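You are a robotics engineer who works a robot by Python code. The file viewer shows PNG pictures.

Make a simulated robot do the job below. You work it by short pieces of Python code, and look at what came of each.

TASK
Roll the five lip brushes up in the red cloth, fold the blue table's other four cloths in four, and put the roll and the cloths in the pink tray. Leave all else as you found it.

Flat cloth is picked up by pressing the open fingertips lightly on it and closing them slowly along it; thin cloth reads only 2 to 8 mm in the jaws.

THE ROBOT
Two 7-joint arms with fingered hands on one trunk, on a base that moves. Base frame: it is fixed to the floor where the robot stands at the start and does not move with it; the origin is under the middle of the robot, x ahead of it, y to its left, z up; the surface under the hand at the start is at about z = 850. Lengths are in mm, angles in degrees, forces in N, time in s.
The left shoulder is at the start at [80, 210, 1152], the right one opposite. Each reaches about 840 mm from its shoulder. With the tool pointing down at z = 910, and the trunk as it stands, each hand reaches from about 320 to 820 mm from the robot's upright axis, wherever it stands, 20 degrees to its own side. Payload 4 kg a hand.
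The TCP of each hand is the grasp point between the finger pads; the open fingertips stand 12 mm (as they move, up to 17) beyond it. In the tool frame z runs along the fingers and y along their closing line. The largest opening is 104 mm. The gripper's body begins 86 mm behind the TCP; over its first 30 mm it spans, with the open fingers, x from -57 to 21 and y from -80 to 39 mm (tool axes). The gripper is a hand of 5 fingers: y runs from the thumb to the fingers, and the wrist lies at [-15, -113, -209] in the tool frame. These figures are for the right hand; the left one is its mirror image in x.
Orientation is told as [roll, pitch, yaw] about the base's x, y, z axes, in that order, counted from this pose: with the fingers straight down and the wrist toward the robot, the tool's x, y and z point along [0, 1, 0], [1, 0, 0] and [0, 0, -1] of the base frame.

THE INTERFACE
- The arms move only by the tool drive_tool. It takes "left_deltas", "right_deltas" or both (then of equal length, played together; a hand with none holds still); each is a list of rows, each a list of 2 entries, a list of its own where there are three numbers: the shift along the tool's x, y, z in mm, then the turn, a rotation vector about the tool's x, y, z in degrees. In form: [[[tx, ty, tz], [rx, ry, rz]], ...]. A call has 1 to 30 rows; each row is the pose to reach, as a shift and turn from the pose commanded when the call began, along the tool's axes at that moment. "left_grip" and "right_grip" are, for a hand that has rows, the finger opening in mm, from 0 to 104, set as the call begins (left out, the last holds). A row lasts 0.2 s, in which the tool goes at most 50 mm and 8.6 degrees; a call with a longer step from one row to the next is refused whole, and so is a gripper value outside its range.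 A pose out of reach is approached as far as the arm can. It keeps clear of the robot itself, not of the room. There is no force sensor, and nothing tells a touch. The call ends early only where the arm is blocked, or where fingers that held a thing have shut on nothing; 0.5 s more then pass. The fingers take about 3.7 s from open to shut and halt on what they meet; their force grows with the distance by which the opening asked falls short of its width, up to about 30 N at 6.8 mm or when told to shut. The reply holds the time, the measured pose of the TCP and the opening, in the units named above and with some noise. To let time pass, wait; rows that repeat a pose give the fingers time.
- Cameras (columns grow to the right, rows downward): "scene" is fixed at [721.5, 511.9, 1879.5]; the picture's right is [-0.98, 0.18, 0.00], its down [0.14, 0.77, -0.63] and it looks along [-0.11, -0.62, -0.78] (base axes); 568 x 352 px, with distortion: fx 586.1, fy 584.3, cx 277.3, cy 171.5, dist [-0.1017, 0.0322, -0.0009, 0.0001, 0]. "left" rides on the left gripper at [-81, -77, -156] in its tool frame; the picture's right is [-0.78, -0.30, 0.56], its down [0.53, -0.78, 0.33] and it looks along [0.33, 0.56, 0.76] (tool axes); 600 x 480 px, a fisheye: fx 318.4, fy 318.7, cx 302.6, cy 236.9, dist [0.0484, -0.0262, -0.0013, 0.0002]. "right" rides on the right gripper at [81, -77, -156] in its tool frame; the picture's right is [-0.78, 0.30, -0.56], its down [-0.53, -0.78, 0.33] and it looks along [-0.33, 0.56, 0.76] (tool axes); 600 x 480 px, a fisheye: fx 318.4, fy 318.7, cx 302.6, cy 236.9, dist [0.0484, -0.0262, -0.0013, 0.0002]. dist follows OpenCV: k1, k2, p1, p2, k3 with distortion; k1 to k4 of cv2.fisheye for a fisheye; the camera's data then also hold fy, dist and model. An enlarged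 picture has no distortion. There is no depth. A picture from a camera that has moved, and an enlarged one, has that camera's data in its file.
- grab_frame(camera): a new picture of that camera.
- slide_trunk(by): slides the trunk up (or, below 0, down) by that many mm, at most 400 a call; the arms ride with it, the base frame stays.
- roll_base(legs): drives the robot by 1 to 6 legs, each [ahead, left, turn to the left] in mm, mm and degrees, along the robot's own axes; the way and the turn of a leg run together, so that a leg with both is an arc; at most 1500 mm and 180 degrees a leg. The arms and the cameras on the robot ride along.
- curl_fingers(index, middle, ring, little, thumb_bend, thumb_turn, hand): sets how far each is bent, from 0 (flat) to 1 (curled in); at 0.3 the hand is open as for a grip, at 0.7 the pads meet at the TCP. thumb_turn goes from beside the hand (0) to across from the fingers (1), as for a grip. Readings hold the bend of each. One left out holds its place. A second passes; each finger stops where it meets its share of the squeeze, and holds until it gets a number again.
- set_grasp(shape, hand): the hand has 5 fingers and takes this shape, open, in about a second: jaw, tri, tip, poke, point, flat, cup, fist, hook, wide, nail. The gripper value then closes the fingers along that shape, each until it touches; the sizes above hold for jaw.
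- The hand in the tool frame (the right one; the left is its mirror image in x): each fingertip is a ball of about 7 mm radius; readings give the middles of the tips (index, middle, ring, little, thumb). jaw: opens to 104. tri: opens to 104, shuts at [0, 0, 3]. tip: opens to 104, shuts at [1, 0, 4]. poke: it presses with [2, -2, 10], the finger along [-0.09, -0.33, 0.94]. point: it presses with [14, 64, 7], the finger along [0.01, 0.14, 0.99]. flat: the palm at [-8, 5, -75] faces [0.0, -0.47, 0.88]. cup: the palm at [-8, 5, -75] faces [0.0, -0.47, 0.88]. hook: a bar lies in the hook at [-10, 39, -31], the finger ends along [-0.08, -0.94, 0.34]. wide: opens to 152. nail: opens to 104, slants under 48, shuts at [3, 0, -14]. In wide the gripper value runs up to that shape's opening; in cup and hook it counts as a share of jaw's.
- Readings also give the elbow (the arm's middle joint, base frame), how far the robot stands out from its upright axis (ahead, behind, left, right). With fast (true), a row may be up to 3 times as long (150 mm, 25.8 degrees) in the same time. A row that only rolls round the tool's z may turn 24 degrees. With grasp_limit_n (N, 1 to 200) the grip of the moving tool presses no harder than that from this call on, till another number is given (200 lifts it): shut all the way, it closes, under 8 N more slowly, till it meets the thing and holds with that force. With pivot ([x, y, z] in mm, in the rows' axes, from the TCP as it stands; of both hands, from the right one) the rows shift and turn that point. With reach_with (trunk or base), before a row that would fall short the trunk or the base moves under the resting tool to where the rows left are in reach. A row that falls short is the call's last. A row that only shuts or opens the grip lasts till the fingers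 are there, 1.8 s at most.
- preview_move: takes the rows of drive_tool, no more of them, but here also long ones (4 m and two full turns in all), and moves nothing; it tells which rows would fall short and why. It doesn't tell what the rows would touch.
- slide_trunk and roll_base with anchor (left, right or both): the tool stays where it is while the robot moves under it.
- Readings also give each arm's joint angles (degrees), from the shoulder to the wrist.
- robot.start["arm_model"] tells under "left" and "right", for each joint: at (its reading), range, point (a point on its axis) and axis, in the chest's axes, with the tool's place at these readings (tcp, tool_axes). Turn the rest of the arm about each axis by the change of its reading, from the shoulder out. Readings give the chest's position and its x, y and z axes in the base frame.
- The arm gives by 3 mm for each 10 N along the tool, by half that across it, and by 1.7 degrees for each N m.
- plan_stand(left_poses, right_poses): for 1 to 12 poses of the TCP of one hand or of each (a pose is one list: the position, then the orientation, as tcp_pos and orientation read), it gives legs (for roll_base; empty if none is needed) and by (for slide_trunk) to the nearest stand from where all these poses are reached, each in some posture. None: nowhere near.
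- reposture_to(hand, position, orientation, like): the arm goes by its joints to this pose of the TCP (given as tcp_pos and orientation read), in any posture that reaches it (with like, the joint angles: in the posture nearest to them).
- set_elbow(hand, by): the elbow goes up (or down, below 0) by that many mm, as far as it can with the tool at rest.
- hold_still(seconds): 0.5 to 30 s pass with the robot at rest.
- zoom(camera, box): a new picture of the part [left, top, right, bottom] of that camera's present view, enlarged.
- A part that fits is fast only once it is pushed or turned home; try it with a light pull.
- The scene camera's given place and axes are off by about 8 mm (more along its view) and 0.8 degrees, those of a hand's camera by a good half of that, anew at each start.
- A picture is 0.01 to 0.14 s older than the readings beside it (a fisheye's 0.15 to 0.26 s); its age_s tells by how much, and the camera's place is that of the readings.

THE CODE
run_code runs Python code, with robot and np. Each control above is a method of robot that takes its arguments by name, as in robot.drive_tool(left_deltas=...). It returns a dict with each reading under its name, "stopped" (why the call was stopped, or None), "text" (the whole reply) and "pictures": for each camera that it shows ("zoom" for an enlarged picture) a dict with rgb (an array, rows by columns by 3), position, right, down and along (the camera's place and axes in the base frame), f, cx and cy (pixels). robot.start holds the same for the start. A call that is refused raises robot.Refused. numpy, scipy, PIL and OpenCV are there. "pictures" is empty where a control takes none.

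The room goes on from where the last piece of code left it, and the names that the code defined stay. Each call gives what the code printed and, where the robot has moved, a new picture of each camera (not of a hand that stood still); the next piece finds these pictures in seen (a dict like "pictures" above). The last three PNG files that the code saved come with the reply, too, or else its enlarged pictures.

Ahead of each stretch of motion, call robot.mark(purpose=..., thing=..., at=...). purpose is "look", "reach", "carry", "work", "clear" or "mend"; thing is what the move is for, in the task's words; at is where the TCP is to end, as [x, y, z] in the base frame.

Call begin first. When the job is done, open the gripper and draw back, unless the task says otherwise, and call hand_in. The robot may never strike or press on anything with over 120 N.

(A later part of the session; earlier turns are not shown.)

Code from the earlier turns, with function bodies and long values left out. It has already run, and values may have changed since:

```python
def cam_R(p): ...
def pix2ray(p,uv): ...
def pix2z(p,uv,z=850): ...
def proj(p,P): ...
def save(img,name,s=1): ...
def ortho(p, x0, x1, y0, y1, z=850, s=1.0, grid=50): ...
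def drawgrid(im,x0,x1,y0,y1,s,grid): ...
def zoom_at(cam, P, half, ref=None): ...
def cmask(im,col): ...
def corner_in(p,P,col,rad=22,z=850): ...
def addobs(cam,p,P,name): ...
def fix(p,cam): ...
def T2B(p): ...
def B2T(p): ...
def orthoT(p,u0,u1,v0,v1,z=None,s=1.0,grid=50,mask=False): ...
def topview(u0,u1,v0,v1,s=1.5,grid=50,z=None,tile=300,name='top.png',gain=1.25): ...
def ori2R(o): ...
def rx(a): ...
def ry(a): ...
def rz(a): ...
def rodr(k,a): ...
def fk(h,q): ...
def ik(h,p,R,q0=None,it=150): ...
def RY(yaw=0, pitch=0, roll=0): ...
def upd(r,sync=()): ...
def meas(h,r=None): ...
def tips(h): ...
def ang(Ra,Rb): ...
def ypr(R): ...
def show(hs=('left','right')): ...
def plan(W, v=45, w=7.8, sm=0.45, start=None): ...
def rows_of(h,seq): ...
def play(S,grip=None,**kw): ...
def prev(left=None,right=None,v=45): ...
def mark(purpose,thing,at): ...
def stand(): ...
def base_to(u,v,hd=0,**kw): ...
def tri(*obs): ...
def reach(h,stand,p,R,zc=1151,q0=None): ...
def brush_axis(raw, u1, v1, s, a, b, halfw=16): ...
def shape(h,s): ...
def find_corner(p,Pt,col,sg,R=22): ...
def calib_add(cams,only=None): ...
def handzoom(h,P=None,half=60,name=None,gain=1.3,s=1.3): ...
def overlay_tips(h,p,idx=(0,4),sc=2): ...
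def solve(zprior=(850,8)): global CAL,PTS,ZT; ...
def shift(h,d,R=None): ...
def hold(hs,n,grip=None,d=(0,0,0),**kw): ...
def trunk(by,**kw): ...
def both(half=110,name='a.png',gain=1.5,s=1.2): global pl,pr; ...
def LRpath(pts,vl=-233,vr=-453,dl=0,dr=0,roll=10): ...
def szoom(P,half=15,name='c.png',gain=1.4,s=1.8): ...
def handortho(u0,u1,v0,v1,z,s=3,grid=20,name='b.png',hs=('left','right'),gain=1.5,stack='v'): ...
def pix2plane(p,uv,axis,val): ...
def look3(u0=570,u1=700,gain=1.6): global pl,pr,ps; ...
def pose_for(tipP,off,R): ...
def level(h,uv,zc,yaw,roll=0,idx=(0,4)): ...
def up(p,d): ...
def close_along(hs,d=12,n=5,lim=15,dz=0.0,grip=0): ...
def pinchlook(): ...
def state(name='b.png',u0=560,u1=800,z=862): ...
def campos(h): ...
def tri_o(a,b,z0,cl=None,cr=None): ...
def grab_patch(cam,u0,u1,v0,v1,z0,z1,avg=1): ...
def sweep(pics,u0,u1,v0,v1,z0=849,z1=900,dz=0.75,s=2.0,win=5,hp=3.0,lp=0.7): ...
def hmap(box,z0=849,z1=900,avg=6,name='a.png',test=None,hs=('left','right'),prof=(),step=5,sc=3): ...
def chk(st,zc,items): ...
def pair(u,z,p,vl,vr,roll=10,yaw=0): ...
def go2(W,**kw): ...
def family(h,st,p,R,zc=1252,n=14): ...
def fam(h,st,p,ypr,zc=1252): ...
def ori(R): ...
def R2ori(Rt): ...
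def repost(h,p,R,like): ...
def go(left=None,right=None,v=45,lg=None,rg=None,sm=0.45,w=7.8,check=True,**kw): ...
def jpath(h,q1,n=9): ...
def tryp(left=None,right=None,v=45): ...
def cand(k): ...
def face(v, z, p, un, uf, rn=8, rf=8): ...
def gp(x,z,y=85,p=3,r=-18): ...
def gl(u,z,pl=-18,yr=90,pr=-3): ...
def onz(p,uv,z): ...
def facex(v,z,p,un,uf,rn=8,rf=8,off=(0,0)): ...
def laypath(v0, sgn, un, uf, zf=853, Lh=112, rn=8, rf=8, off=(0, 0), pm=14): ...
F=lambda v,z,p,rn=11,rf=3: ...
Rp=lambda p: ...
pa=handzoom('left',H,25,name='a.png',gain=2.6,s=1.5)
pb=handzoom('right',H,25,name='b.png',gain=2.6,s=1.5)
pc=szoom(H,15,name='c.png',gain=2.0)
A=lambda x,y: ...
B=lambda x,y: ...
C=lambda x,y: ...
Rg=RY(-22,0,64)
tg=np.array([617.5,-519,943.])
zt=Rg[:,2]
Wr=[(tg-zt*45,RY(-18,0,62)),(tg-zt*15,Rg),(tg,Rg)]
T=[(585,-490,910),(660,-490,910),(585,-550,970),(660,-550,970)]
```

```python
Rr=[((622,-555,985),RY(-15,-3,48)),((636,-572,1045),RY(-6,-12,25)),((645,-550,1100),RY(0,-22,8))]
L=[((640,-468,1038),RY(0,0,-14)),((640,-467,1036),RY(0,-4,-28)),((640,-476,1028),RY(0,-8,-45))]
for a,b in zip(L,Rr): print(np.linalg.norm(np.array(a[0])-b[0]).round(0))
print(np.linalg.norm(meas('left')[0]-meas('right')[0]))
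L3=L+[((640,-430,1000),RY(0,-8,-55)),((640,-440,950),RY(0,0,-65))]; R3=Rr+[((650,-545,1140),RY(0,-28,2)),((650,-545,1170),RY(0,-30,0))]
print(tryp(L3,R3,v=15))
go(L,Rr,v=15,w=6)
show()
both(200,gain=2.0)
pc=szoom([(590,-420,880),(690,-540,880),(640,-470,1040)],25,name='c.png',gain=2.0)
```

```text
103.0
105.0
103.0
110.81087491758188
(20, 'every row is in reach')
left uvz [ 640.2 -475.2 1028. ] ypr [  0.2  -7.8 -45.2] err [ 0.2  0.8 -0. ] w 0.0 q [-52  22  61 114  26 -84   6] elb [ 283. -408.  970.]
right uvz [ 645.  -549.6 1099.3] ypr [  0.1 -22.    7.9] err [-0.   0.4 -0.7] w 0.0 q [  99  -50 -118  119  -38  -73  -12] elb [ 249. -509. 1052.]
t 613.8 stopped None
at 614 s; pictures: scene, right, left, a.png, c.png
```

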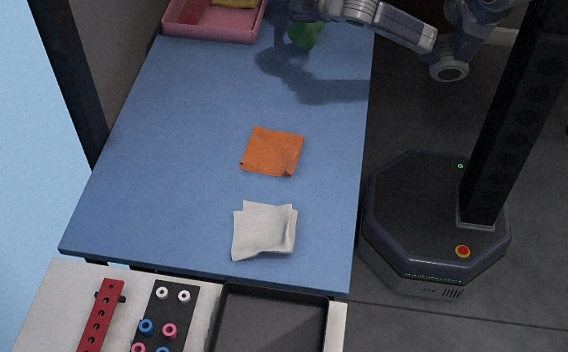

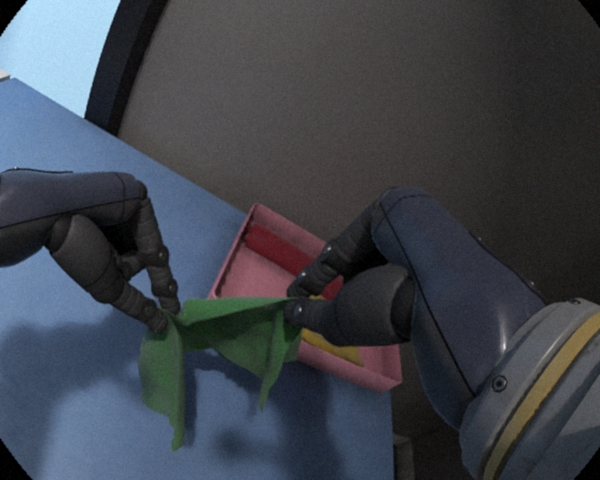

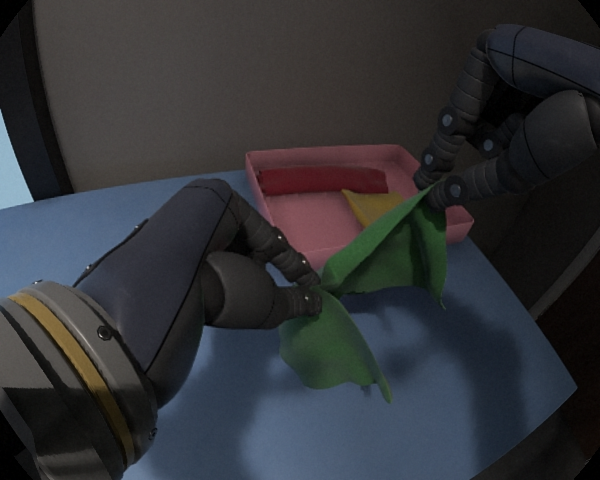

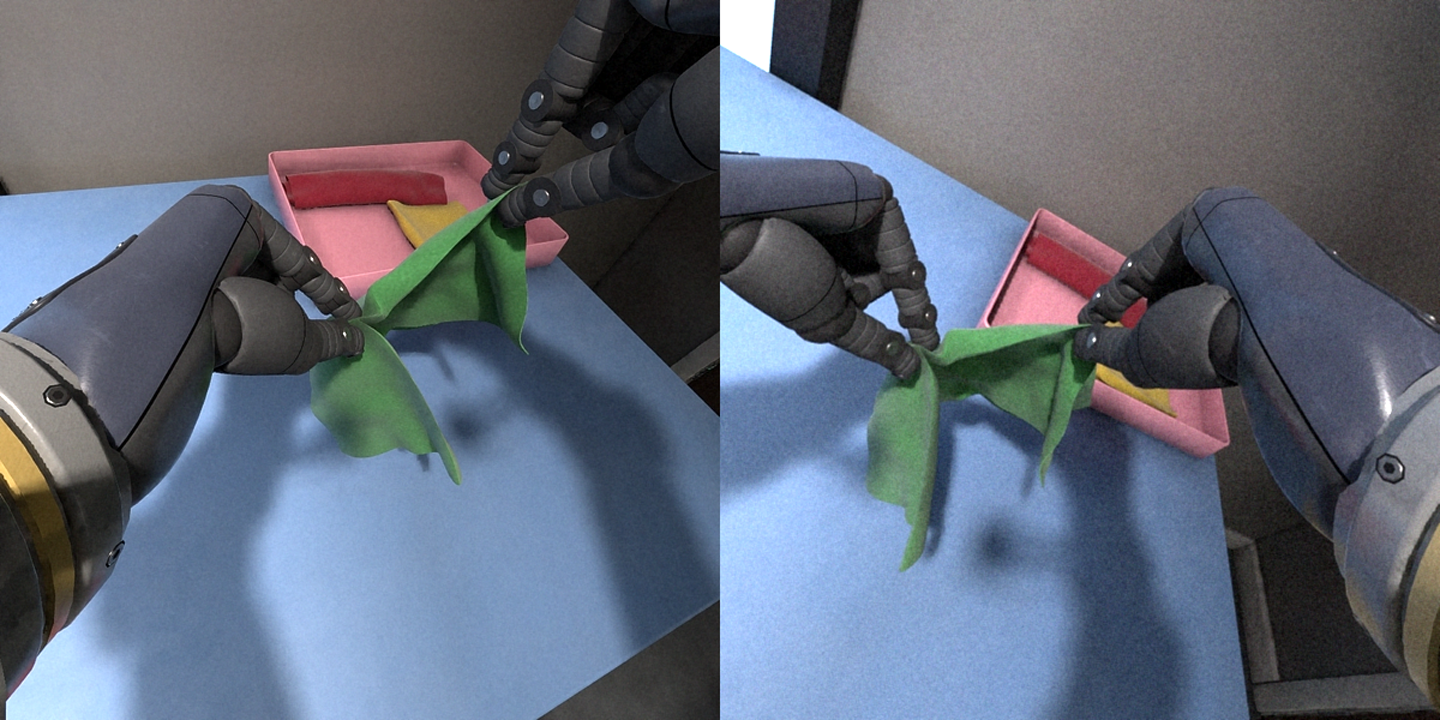

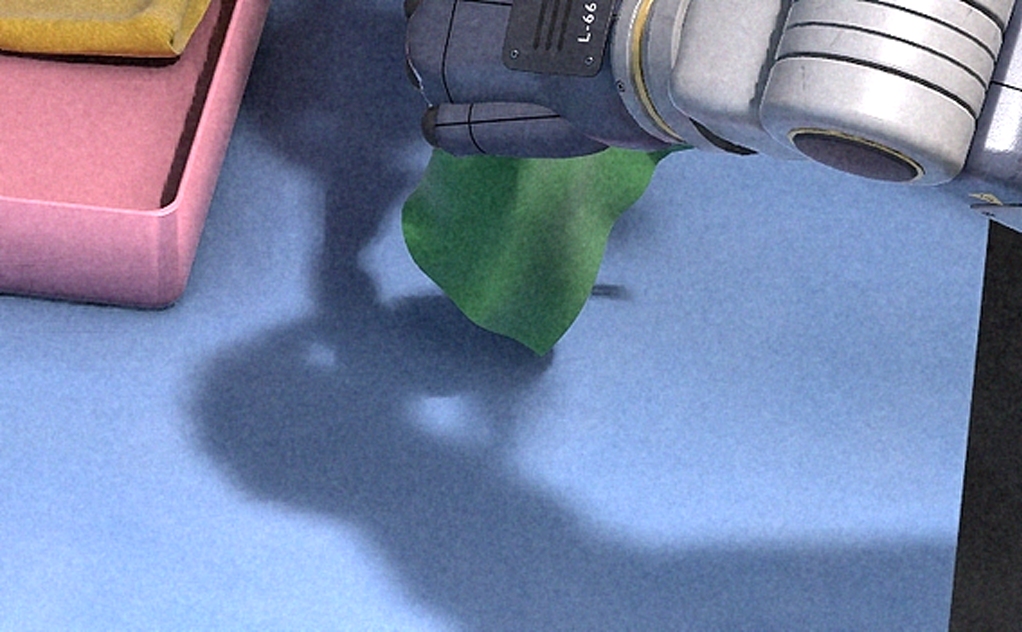

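```python
L=[((640,-455,1025),RY(0,-8,-48)),((635,-425,1000),RY(0,-6,-55)),((630,-420,965),RY(0,0,-60))]
Rr=[((648,-555,1110),RY(0,-24,8)),((655,-560,1145),RY(0,-28,6)),((660,-560,1170),RY(0,-30,4))]
print(tryp(L,Rr,v=15))
hold(['left'],2,24,grasp_limit_n=200)
go(L,Rr,v=14,w=6)
show()
H=[(590,-500,880),(720,-500,880),(590,-620,880),(720,-620,880),(660,-560,1170)]
pa=handzoom('left',H,25,name='a.png',gain=2.4,s=1.5)
pb=handzoom('right',H,25,name='b.png',gain=2.6,s=1.5)
pc=szoom([(590,-520,880),(720,-600,880),(640,-540,980)],25,name='c.png',gain=2.0)
```

```text
(8, 'every row is in reach')
left uvz [ 630.3 -420.7  964.6] ypr [  0.1  -0.2 -60.2] err [ 0.3 -0.7 -0.4] w 26.6 q [-46  15  72 101  50 -86  -1] elb [ 270. -379.  960.]
right uvz [ 660.2 -560.2 1169.7] ypr [  0.2 -30.    3.9] err [ 0.2 -0.2 -0.3] w 0.0 q [ 101  -59 -124  119  -46  -70  -18] elb [ 265. -482. 1088.]
t 619.2 stopped None
at 620 s; pictures: scene, right, left, a.png, b.png, c.png
```

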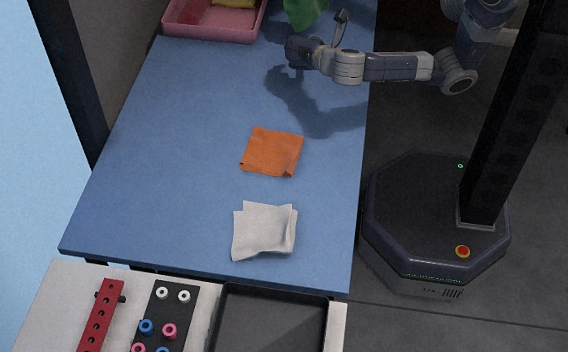

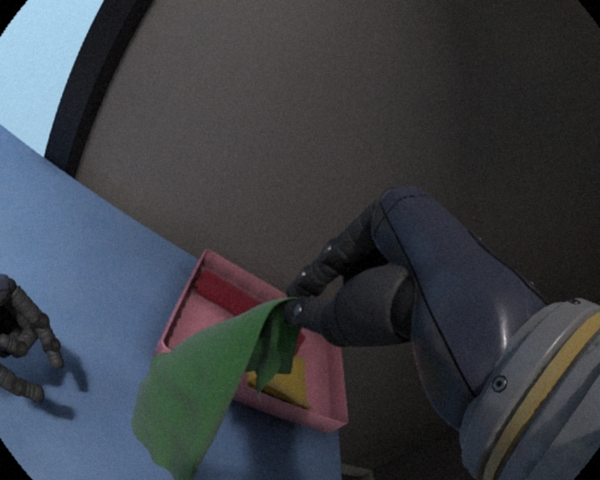

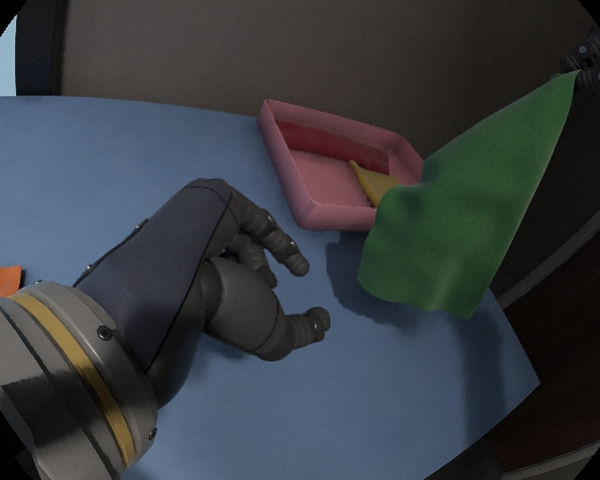

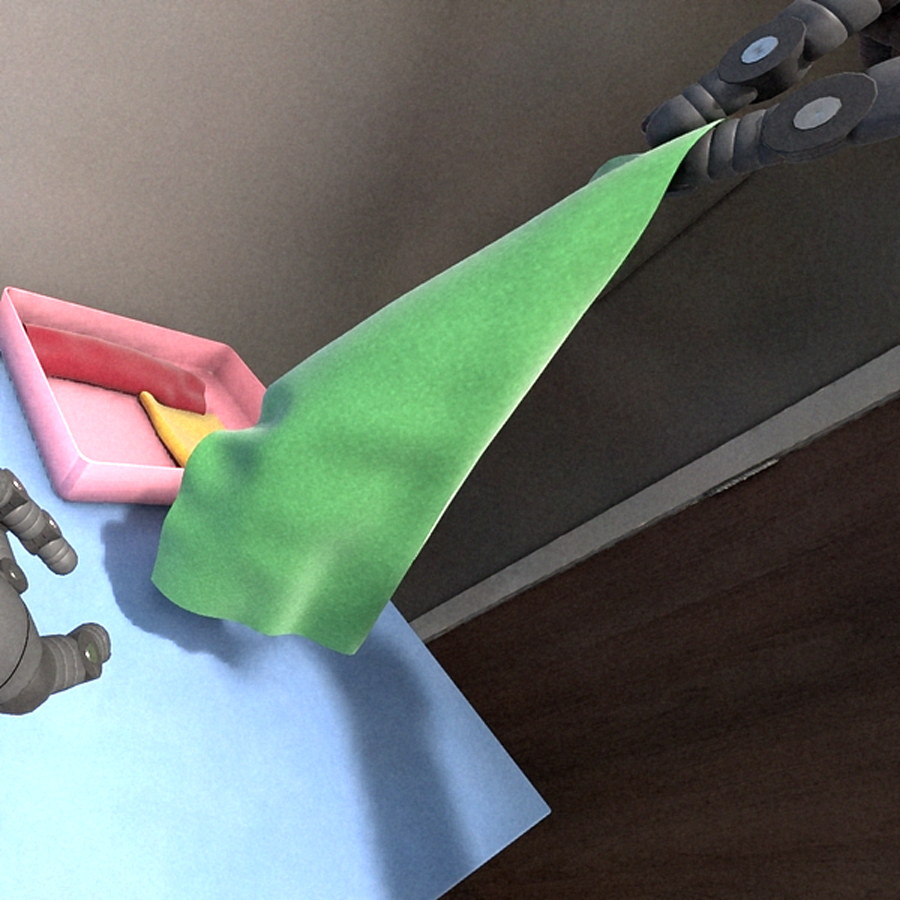

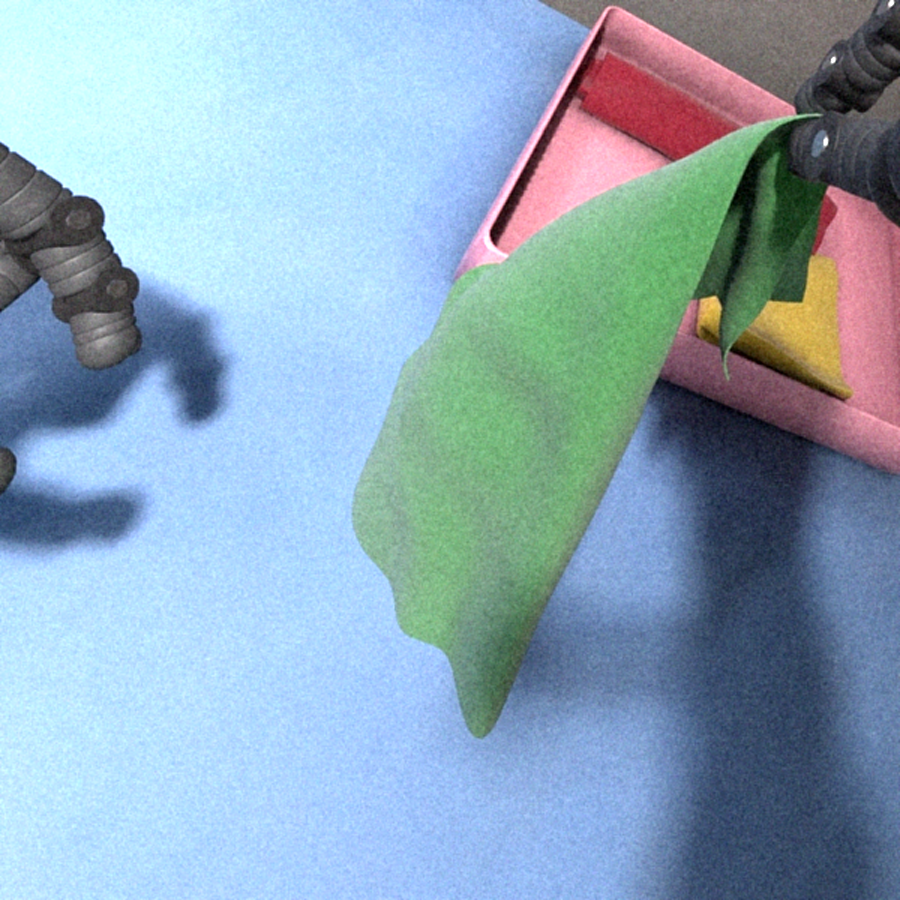

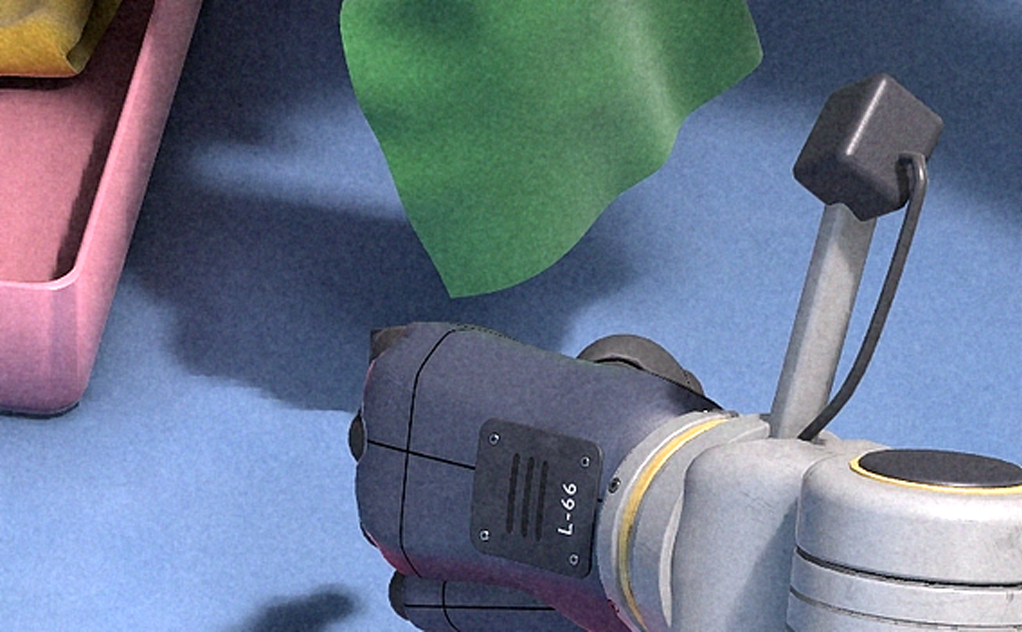

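```python
A=lambda x,y:(pa,(x/1.5,y/1.5)); B=lambda x,y:(pb,(x/1.5,y/1.5)); C=lambda x,y:(pc,(x/1.8,y/1.8))
print('closed corner',tri(A(352,654),B(480,737),C(762,55)))
print('true corner',tri(A(153,580),C(451,296)))
st=stand()
fam('right',st,(660,-560,1170),(0,-30,4))
fam('right',st,(650,-620,1140),(0,-28,8))
fam('right',st,(630,-730,990),(0,-20,10))
print(tryp(None,[((660,-600,1125),RY(0,-28,6)),((650,-660,1075),RY(0,-24,8)),((635,-735,1000),RY(0,-20,10))],v=15))
print(robot.start['arm_model']['right'].keys() if isinstance(robot.start['arm_model']['right'],dict) else '')
print([ (j['range']) for j in robot.start['arm_model']['right']['joints']] if 'joints' in robot.start['arm_model']['right'] else robot.start['arm_model']['right'])
```

```text
closed corner (array([ 586.2, -581.9,  957.2]), [1.0, 0.3, 0.7])
true corner (array([ 666.5, -517.9,  910.3]), [0.4, 0.4])
right (660, -560, 1170) (0, -30, 4) 14
     (17, [-13, 41, -21, 119, -18, -98, 25], [413, -695, 1015])
     (21, [27, 86, -77, 119, 25, -94, 81], [490, -881, 1227])
     (21, [27, 86, -77, 119, 25, -94, 81], [490, -881, 1227])
right (650, -620, 1140) (0, -28, 8) 14
     (20, [2, 32, -20, 127, -3, -93, 21], [374, -741, 988])
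     (20, [2, 32, -20, 127, -3, -93, 21], [374, -741, 988])
     (18, [47, 106, -94, 127, 32, -68, 102], [413, -954, 1337])
right (630, -730, 990) (0, -20, 10) 14
     (25, [41, 3, -28, 122, 20, -70, -6], [225, -738, 952])
     (25, [41, 3, -28, 122, 20, -70, -6], [225, -738, 952])
     (25, [73, 85, -117, 122, 7, -41, 95], [302, -1022, 1238])
(18, 'right hand would fall short: row 10, 11, 12, 13, 14, 15, 16, 17, 18 (row 10: joint 1, 2 at its end (1 is at the shoulder); short by 7.0 mm and 1.0 degrees; another postur')
dict_keys(['at', 'range', 'point', 'axis', 'slides', 'tcp', 'tool_axes', 'ax', 'pt', 'rg', 'R'])
{'at': [88.18, 59.29, -48.64, 109.38, 66.04, -97.88, -0.72], 'range': [[-107.0, 107.0], [-66.0, 124.0], [-147.0, 147.0], [2.0, 147.0], [-164.0, 164.0], [-115.0, 115.0], [-172.0, 172.0]], 'point': [[78.1, -207.5, 70.6], [78.2, -207.7, 0.6], [80.7, -285.1, -45.2], [71.4, -459.6, -163.4], [133.8, -442.1, -89.8], [278.1, -443.9, 54.4], [320.3, -444.1, -1.5]], 'axis': [[0.0016, -0.002, -1.0], [-0.9995, -0.0318, -0.0015], [0.0281, -0.8604, -0.5089], [-0.6493, -0.4028, 0.6451], [0.7076, -0.009, 0.7066], [-0.0089, -1.0, -0.0038], [0.6029, -0.0023, -0.7978]], 'slides': [False, False, False, False, False, False, False], 'tcp': [391.9, -429.6, -154.8], 'tool_axes': [[-0.0011, 1.0, -0.0037], [1.0, 0.0011, 0.0014], [0.0014, -0.0037, -1.0]], 'ax': array([[ 0.00159999, -0.00199999, -0.99999672],
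       [-0.99949313, -0.03179978, -0.00149999],
       [ 0.0280992 , -0.86037549, -0.5088855 ],
       [-0.64930249, -0.40280154,  0.64510247],
       [ 0.70757795, -0.00899972,  0.70657798],
       [-0.00889958, -0.99995318, -0.00379982],
       [ 0.60290647, -0.00230002, -0.79780856]]), 'pt': array([[  78.1, -207.5,   70.6],
       [  78.2, -207.7,    0.6],
       [  80.7, -285.1,  -45.2],
       [  71.4, -459.6, -163.4],
       [ 133.8, -442.1,  -89.8],
       [ 278.1, -443.9,   54.4],
       [ 320.3, -444.1,   -1.5]]), 'rg': array([[-107.,  107.],
       [ -66.,  124.],
       [-147.,  147.],
       [   2.,  147.],
       [-164.,  164.],
       [-115.,  115.],
       [-172.,  172.]]), 'R': array([[-0.0010974 ,  0.99999842,  0.00140202],
       [ 0.99999255,  0.00110258, -0.0036992 ],
       [-0.00370074,  0.00139795, -0.99999218]])}
at 620 s; pictures: scene
```

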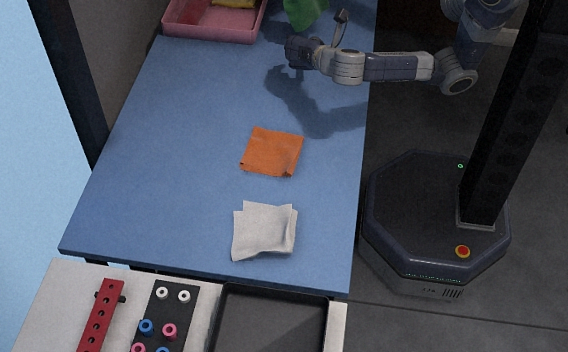

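```python
for tgt,yp in [((660,-560,1170),(0,-30,4)),((660,-600,1150),(0,-28,6))]:
    o=family('right',st,tgt,RY(*yp),1252)
    for t in (o[0],o[3]):
        print(tgt,t); jpath('right',t[1],7)
```

```text
(660, -560, 1170) (16, [-8, 43, -28, 119, -15, -99, 29], [423, -713, 1021])
0.0 tcp [ 657. -555. 1172.] wrist [ 454. -586. 1294.] elb [ 263. -480. 1088.]
0.17 tcp [ 582. -518. 1018.] wrist [ 432. -558. 1199.] elb [ 188. -537. 1025.]
0.33 tcp [ 528. -560.  923.] wrist [ 413. -571. 1132.] elb [ 159. -624.  979.]
0.5 tcp [ 534. -625.  901.] wrist [ 419. -601. 1108.] elb [ 185. -710.  955.]
0.67 tcp [ 587. -656.  946.] wrist [ 446. -617. 1134.] elb [ 256. -763.  953.]
0.83 tcp [ 643. -629. 1043.] wrist [ 466. -607. 1202.] elb [ 346. -765.  976.]
1.0 tcp [ 659. -557. 1169.] wrist [ 457. -587. 1291.] elb [ 423. -712. 1020.]
(660, -560, 1170) (14, [13, 57, -54, 119, 2, -101, 51], [467, -803, 1081])
0.0 tcp [ 657. -555. 1172.] wrist [ 454. -586. 1294.] elb [ 263. -480. 1088.]
0.17 tcp [ 593. -514. 1031.] wrist [ 435. -561. 1204.] elb [ 201. -545. 1016.]
0.33 tcp [ 545. -545.  938.] wrist [ 420. -574. 1139.] elb [ 181. -640.  969.]
0.5 tcp [ 546. -603.  908.] wrist [ 426. -604. 1115.] elb [ 211. -736.  951.]
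0.67 tcp [ 591. -638.  945.] wrist [ 451. -623. 1137.] elb [ 285. -805.  965.]
0.83 tcp [ 644. -622. 1037.] wrist [ 470. -616. 1201.] elb [ 380. -828. 1009.]
1.0 tcp [ 660. -556. 1169.] wrist [ 457. -588. 1291.] elb [ 467. -800. 1079.]
(660, -600, 1150) (23, [-29, 35, 8, 123, -17, -92, 8], [365, -652, 995])
0.0 tcp [ 657. -555. 1172.] wrist [ 454. -586. 1294.] elb [ 263. -480. 1088.]
0.17 tcp [ 571. -527. 1000.] wrist [ 429. -563. 1188.] elb [ 174. -534. 1031.]
0.33 tcp [ 513. -589.  904.] wrist [ 407. -587. 1118.] elb [ 138. -620.  987.]
0.5 tcp [ 528. -668.  894.] wrist [ 417. -627. 1101.] elb [ 162. -701.  960.]
0.67 tcp [ 590. -700.  954.] wrist [ 447. -648. 1138.] elb [ 231. -743.  951.]
0.83 tcp [ 645. -668. 1051.] wrist [ 466. -645. 1207.] elb [ 312. -725.  962.]
1.0 tcp [ 660. -597. 1150.] wrist [ 462. -636. 1279.] elb [ 366. -652.  994.]
(660, -600, 1150) (19, [4, 39, -30, 123, -5, -96, 28], [404, -753, 1008])
0.0 tcp [ 657. -555. 1172.] wrist [ 454. -586. 1294.] elb [ 263. -480. 1088.]
0.17 tcp [ 590. -523. 1027.] wrist [ 436. -567. 1203.] elb [ 195. -533. 1027.]
0.33 tcp [ 539. -559.  935.] wrist [ 419. -583. 1140.] elb [ 164. -614.  982.]
0.5 tcp [ 538. -621.  908.] wrist [ 423. -617. 1117.] elb [ 181. -697.  957.]
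0.67 tcp [ 581. -660.  944.] wrist [ 445. -642. 1139.] elb [ 240. -758.  952.]
0.83 tcp [ 634. -651. 1030.] wrist [ 465. -646. 1198.] elb [ 323. -779.  969.]
1.0 tcp [ 659. -597. 1150.] wrist [ 462. -635. 1279.] elb [ 406. -752. 1008.]
at 620 s; pictures: none, as the robot has not moved
```

```python
cands={
'a':[((660,-565,1110),RY(0,-25,8)),((655,-610,1050),RY(0,-20,10)),((650,-680,985),RY(0,-15,10))],
'b':[((680,-560,1110),RY(0,-22,12)),((680,-610,1050),RY(0,-15,18)),((680,-680,985),RY(0,-10,20))],
'c':[((680,-520,1115),RY(0,-22,8)),((680,-570,1050),RY(0,-15,12)),((680,-640,985),RY(0,-10,12))],
'd':[((680,-480,1120),RY(0,-22,8)),((680,-530,1050),RY(0,-15,10)),((680,-600,985),RY(0,-10,10))],
}
Lw=[((620,-400,955),RY(0,0,-45)),((610,-390,945),RY(0,0,-25)),((600,-390,935),RY(0,0,-10))]
for k,Wr in cands.items(): print(k,tryp(Lw,Wr,v=15))
r=robot.preview_move(right_deltas=rows_of('right',[(np.array(a,float),b) for a,b in cands['d']]))
print(r.keys()); print(r['text'][:1500])
```

```text
a (17, 'right hand would fall short: row 14, 15, 16, 17 (row 14: joint 1 at its end (1 is at the shoulder); short by 13.0 mm and 1.0 degrees; another posture of the arm reaches t')
b (17, 'right hand would fall short: row 8, 9, 10, 11, 12, 13, 14, 15, 16, 17 (row 8: joint 1, 2 at its end (1 is at the shoulder); short by 15.0 mm and 2.0 degrees; another post')
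c (18, 'right hand would fall short: row 14, 15, 16, 17, 18 (row 14: joint 1, 2 at its end (1 is at the shoulder); short by 15.0 mm and 1.0 degrees; another posture of the arm re')
d (20, 'right hand would fall short: row 20 (row 20: joint 1, 2 at its end (1 is at the shoulder); short by 9.0 mm and 1.0 degrees; another posture of the arm reaches the last po')
dict_keys(['stopped', 'text', 'right hand would fall short', 'right fingertips at the last pose, as now bent (base frame)', 'pictures'])
right hand would fall short: row 3 (row 3: joint 1, 2 at its end (1 is at the shoulder); short by 9.0 mm and 1.0 degrees; another posture of the arm reaches the last pose; with reach_with the robot looks for a place from which the rows are in reach)
right fingertips at the last pose, as now bent (base frame): [[439.0, -795.0, 982.0], [417.0, -810.0, 1039.0], [408.0, -825.0, 1043.0], [402.0, -837.0, 1046.0], [427.0, -794.0, 979.0]]
at 620 s; pictures: scene
```

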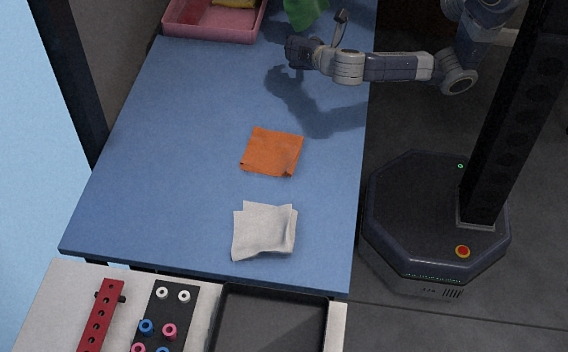

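```python
def tr(Wr): 
    return tryp(None,Wr,v=25)
for u in (640,620,600):
  for pe in (-25,-35,-45):
    for ro in (10,25):
      Wr=[(((660+u)/2,-565,1110),RY(0,-30,8)),((u,-610,1050),RY(0,(pe-30)/2,ro)),((u,-680,985),RY(0,pe,ro))]
      a=tr(Wr)[1][:45]; b=tr(Wr+[((745,-680,990),RY(0,-20,10))])[1][:45]
      print(u,pe,ro,'|',a,'|',b)
```

```text
640 -25 10 | every row is in reach | right hand would fall short: row 12, 13, 14, 
640 -25 25 | every row is in reach | right hand would fall short: row 11 (row 11: 
640 -35 10 | every row is in reach | every row is in reach
640 -35 25 | every row is in reach | every row is in reach
640 -45 10 | every row is in reach | every row is in reach
640 -45 25 | every row is in reach | every row is in reach
620 -25 10 | every row is in reach | every row is in reach
620 -25 25 | every row is in reach | every row is in reach
620 -35 10 | every row is in reach | every row is in reach
620 -35 25 | every row is in reach | every row is in reach
620 -45 10 | every row is in reach | every row is in reach
620 -45 25 | every row is in reach | every row is in reach
600 -25 10 | every row is in reach | every row is in reach
600 -25 25 | every row is in reach | every row is in reach
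600 -35 10 | every row is in reach | every row is in reach
600 -35 25 | every row is in reach | every row is in reach
600 -45 10 | every row is in reach | every row is in reach
600 -45 25 | every row is in reach | every row is in reach
at 620 s; pictures: scene
```

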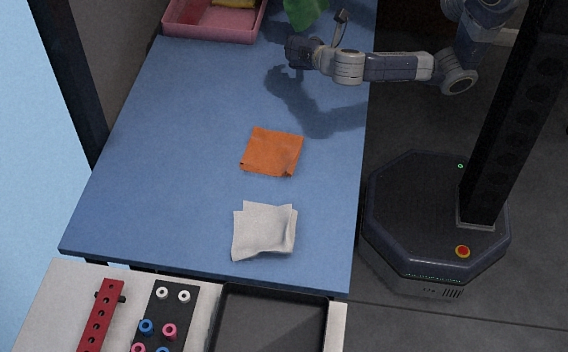

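```python
Wr=[((645,-565,1110),RY(0,-30,8)),((630,-610,1052),RY(0,-33,10)),((630,-660,1005),RY(0,-36,10)),((630,-715,965),RY(0,-36,10))]
Lw=[((620,-420,958),RY(0,-2,-45)),((605,-430,948),RY(0,-5,-30)),((595,-450,940),RY(0,-8,-18)),((585,-480,932),RY(0,-10,-10))]
print(tryp(Lw,Wr+[],v=15))
go(Lw,Wr,v=16,w=6)
show()
handortho(500,760,-760,-460,853,s=2.4,grid=20,stack='h',gain=1.8)
pc=szoom([(520,-500,850),(720,-500,850),(620,-700,900)],20,name='c.png',gain=1.8)
```

```text
(20, 'every row is in reach')
left uvz [ 585.1 -480.5  931.5] ypr [-0.  -9.9 -9.9] err [ 0.1 -0.5 -0.5] w 26.6 q [-76   1  47 118 -15 -73  30] elb [ 216. -307.  951.]
right uvz [ 629.9 -715.2  964.6] ypr [  0.  -35.8  10. ] err [-0.1 -0.2 -0.4] w 0.0 q [ 54 -19 -35 120  36 -44 -39] elb [ 157. -647.  972.]
t 624.3 stopped None
at 624 s; pictures: scene, right, left, b.png, c.png
```

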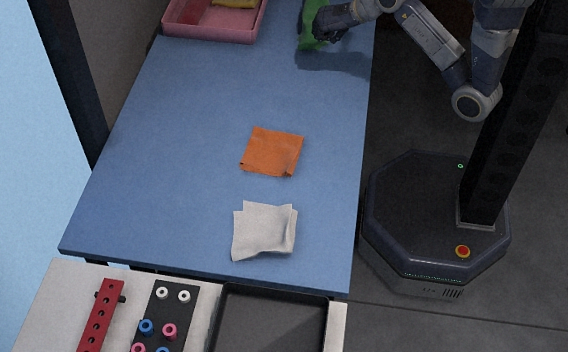

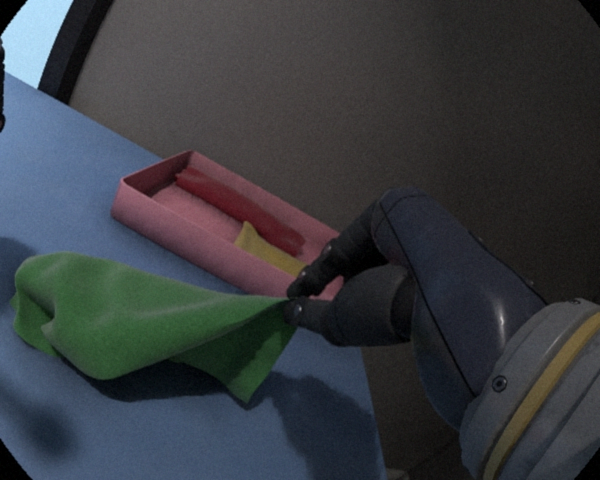

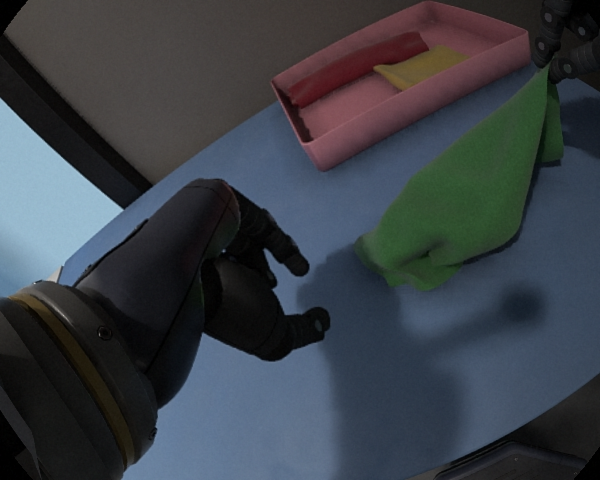

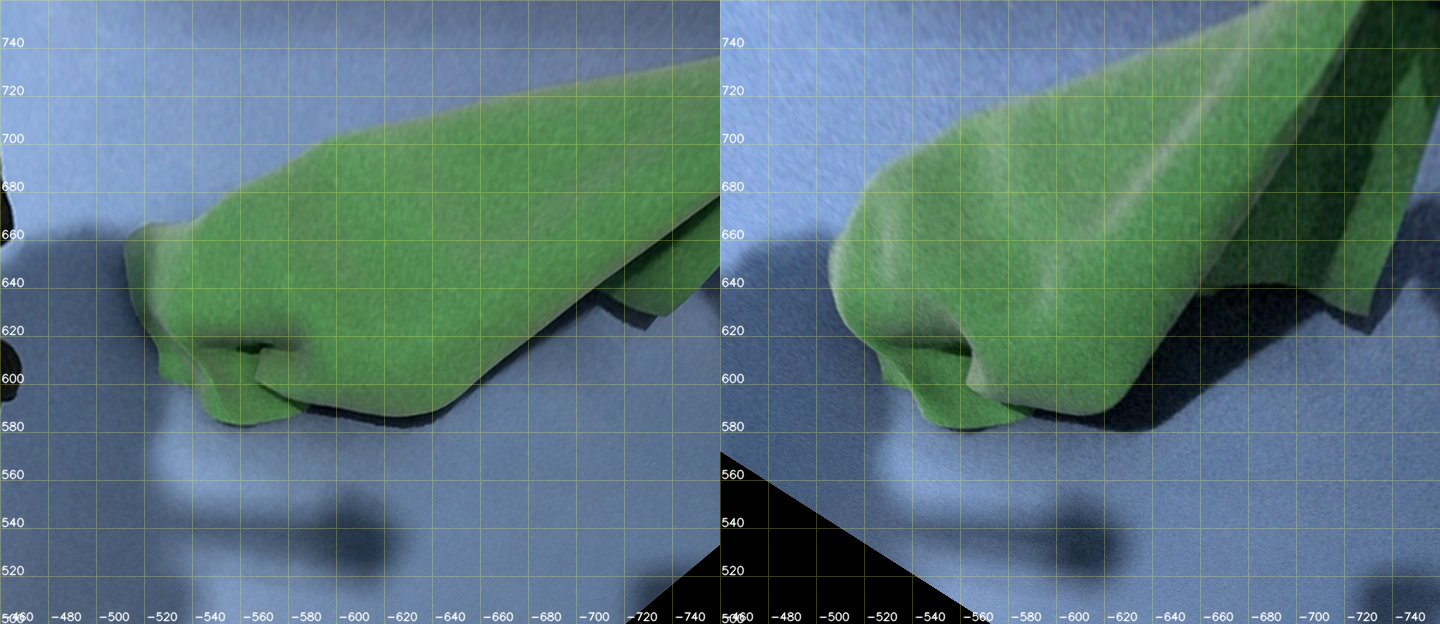

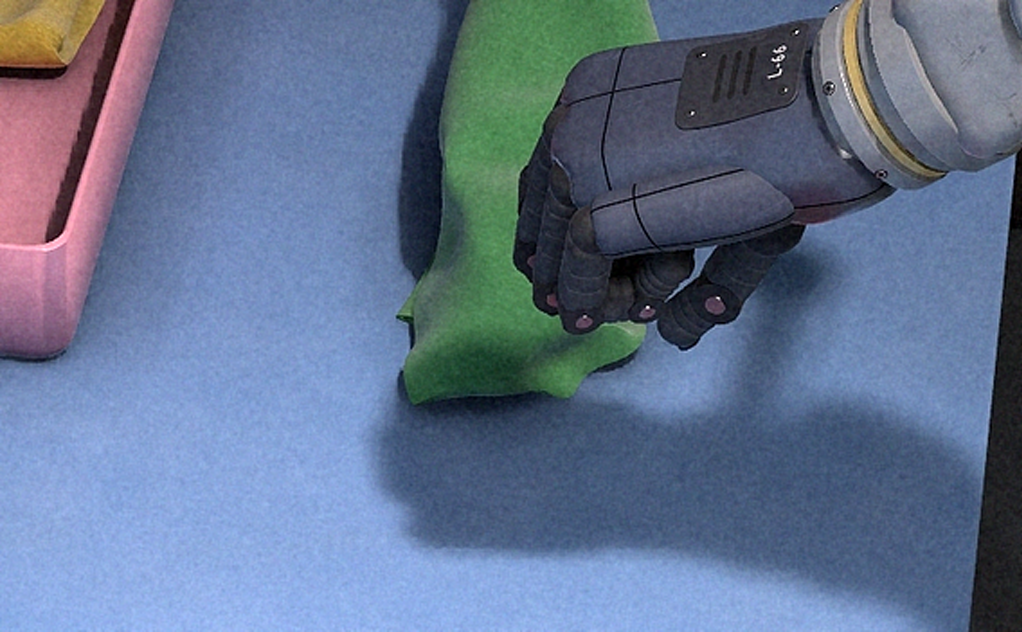

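```python
T=[(570,-510,850),(670,-510,850),(570,-640,880),(670,-640,880)]
pa=handzoom('left',T,8,name='a.png',gain=2.0,s=1.5)
pb=handzoom('right',T,8,name='b.png',gain=2.2,s=1.5)
```

```text
at 624 s; pictures: a.png, b.png
```

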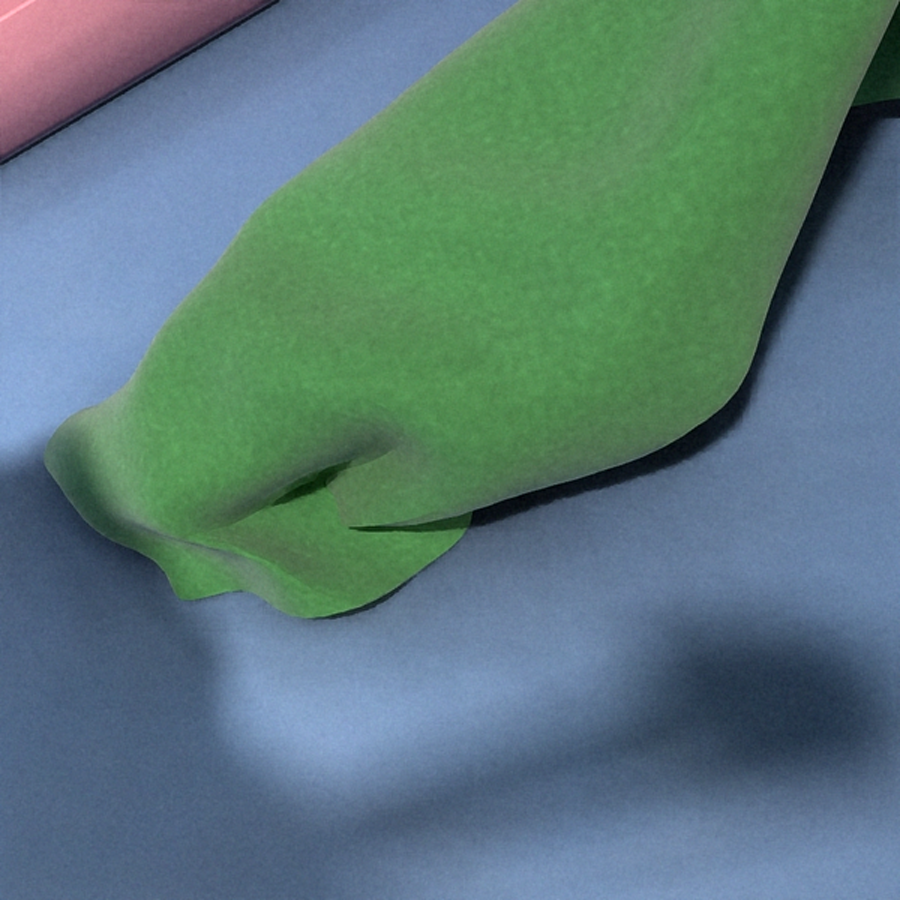

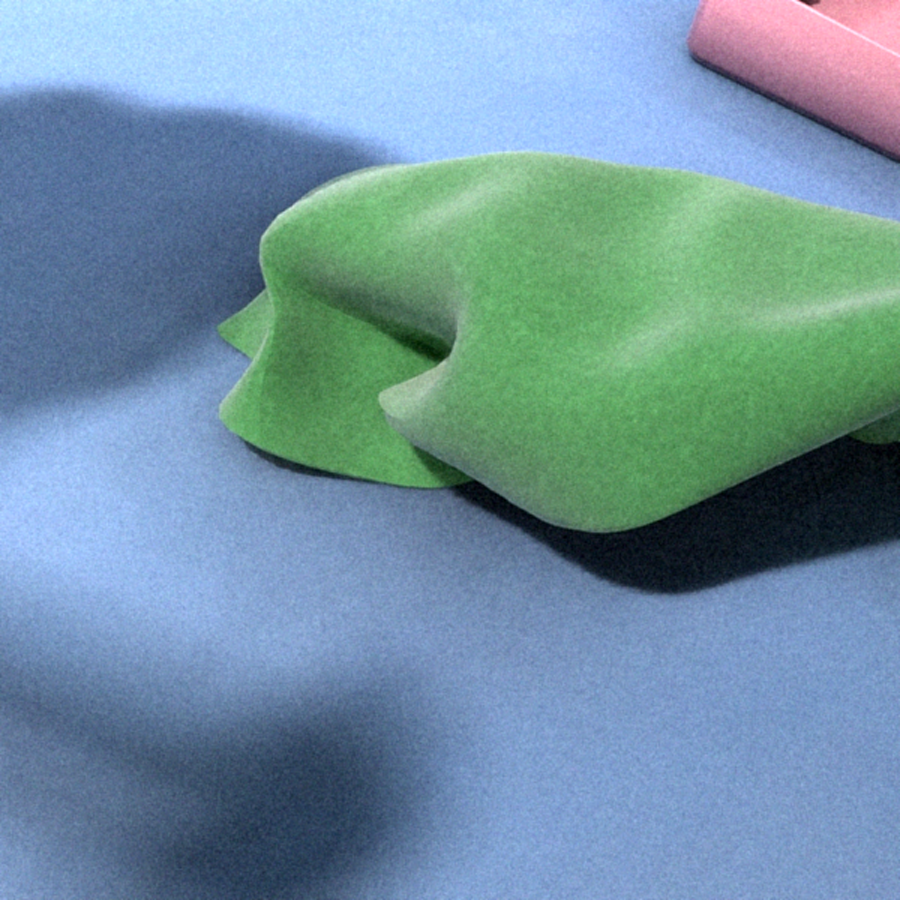

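```python
A=lambda x,y:(pa,(x/1.5,y/1.5)); B=lambda x,y:(pb,(x/1.5,y/1.5))
print('tip',tri(A(350,527),B(385,418)),tri(A(350,527),B(380,400)),tri(A(330,483),B(380,395)),tri(A(330,483),B(420,372)))
print('flap meets tube',tri(A(471,515),B(468,482)))
print('flap corner',tri(A(310,617),B(220,413)))
print('true corner',tri(A(182,598),B(218,329)))
print('dimple',tri(A(395,450),B(455,345)))
ims=[]
for p in (pa,pb):
    ims.append(np.hstack([drawgrid(np.clip(orthoT(p,570,650,-650,-530,z=z,s=4,grid=0)*1.9,0,255).astype(np.uint8),570,650,-650,-530,4,10) for z in (854,860,866)]))
save(np.vstack(ims),'a.png')
```

```text
tip (array([ 599.5, -566.9,  850.8]), [2.1, 2.1]) (array([ 596.9, -566.2,  857.8]), [1.0, 1.0]) (array([ 600.5, -566.6,  862.4]), [5.8, 5.8]) (array([ 605.8, -567.4,  860.2]), [2.4, 2.4])
flap meets tube (array([ 592.4, -589.9,  848.7]), [0.5, 0.5])
flap corner (array([ 582.5, -549. ,  858.3]), [0.4, 0.4])
true corner (array([ 603.7, -526.9,  850. ]), [0.8, 0.8])
dimple (array([ 594.7, -578.3,  883.6]), [0.2, 0.2])
at 624 s; pictures: a.png
```

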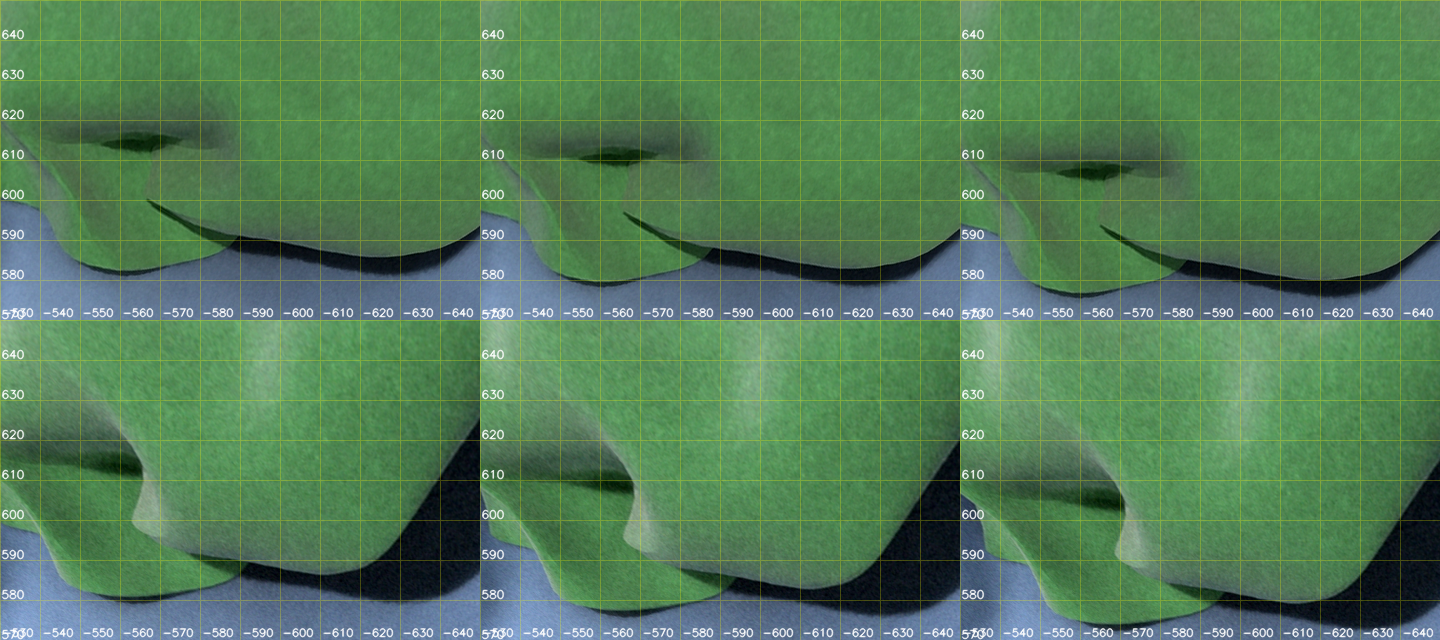

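```python
Wr=[((690,-720,985),RY(0,-18,12)),((705,-680,1060),RY(0,-18,12)),((700,-640,1112),RY(0,-22,10))]
Wr2=[((697,-700,1095),RY(0,-22,10)),((694,-765,1068),RY(0,-20,10)),((692,-820,1030),RY(0,-20,10)),((690,-865,980),RY(0,-20,10))]
print(tryp(None,Wr+Wr2,v=20))
go(right=Wr,v=18,w=6)
show(['right'])
H=[(590,-560,850),(740,-560,850),(590,-700,850),(740,-700,850),(690,-640,1000)]
pa=handzoom('left',H,25,name='a.png',gain=2.0,s=1.3)
pb=handzoom('right',H,25,name='b.png',gain=2.2,s=1.3)
```

```text
(26, 'every row is in reach')
right uvz [ 700.4 -640.1 1112.3] ypr [  0.1 -22.    9.9] err [ 0.4 -0.1  0.3] w 0.0 q [ 30  45 -47 115  16 -85  36] elb [ 400. -846. 1030.]
t 627.4 stopped None
at 630 s; pictures: scene, right, a.png, b.png
```

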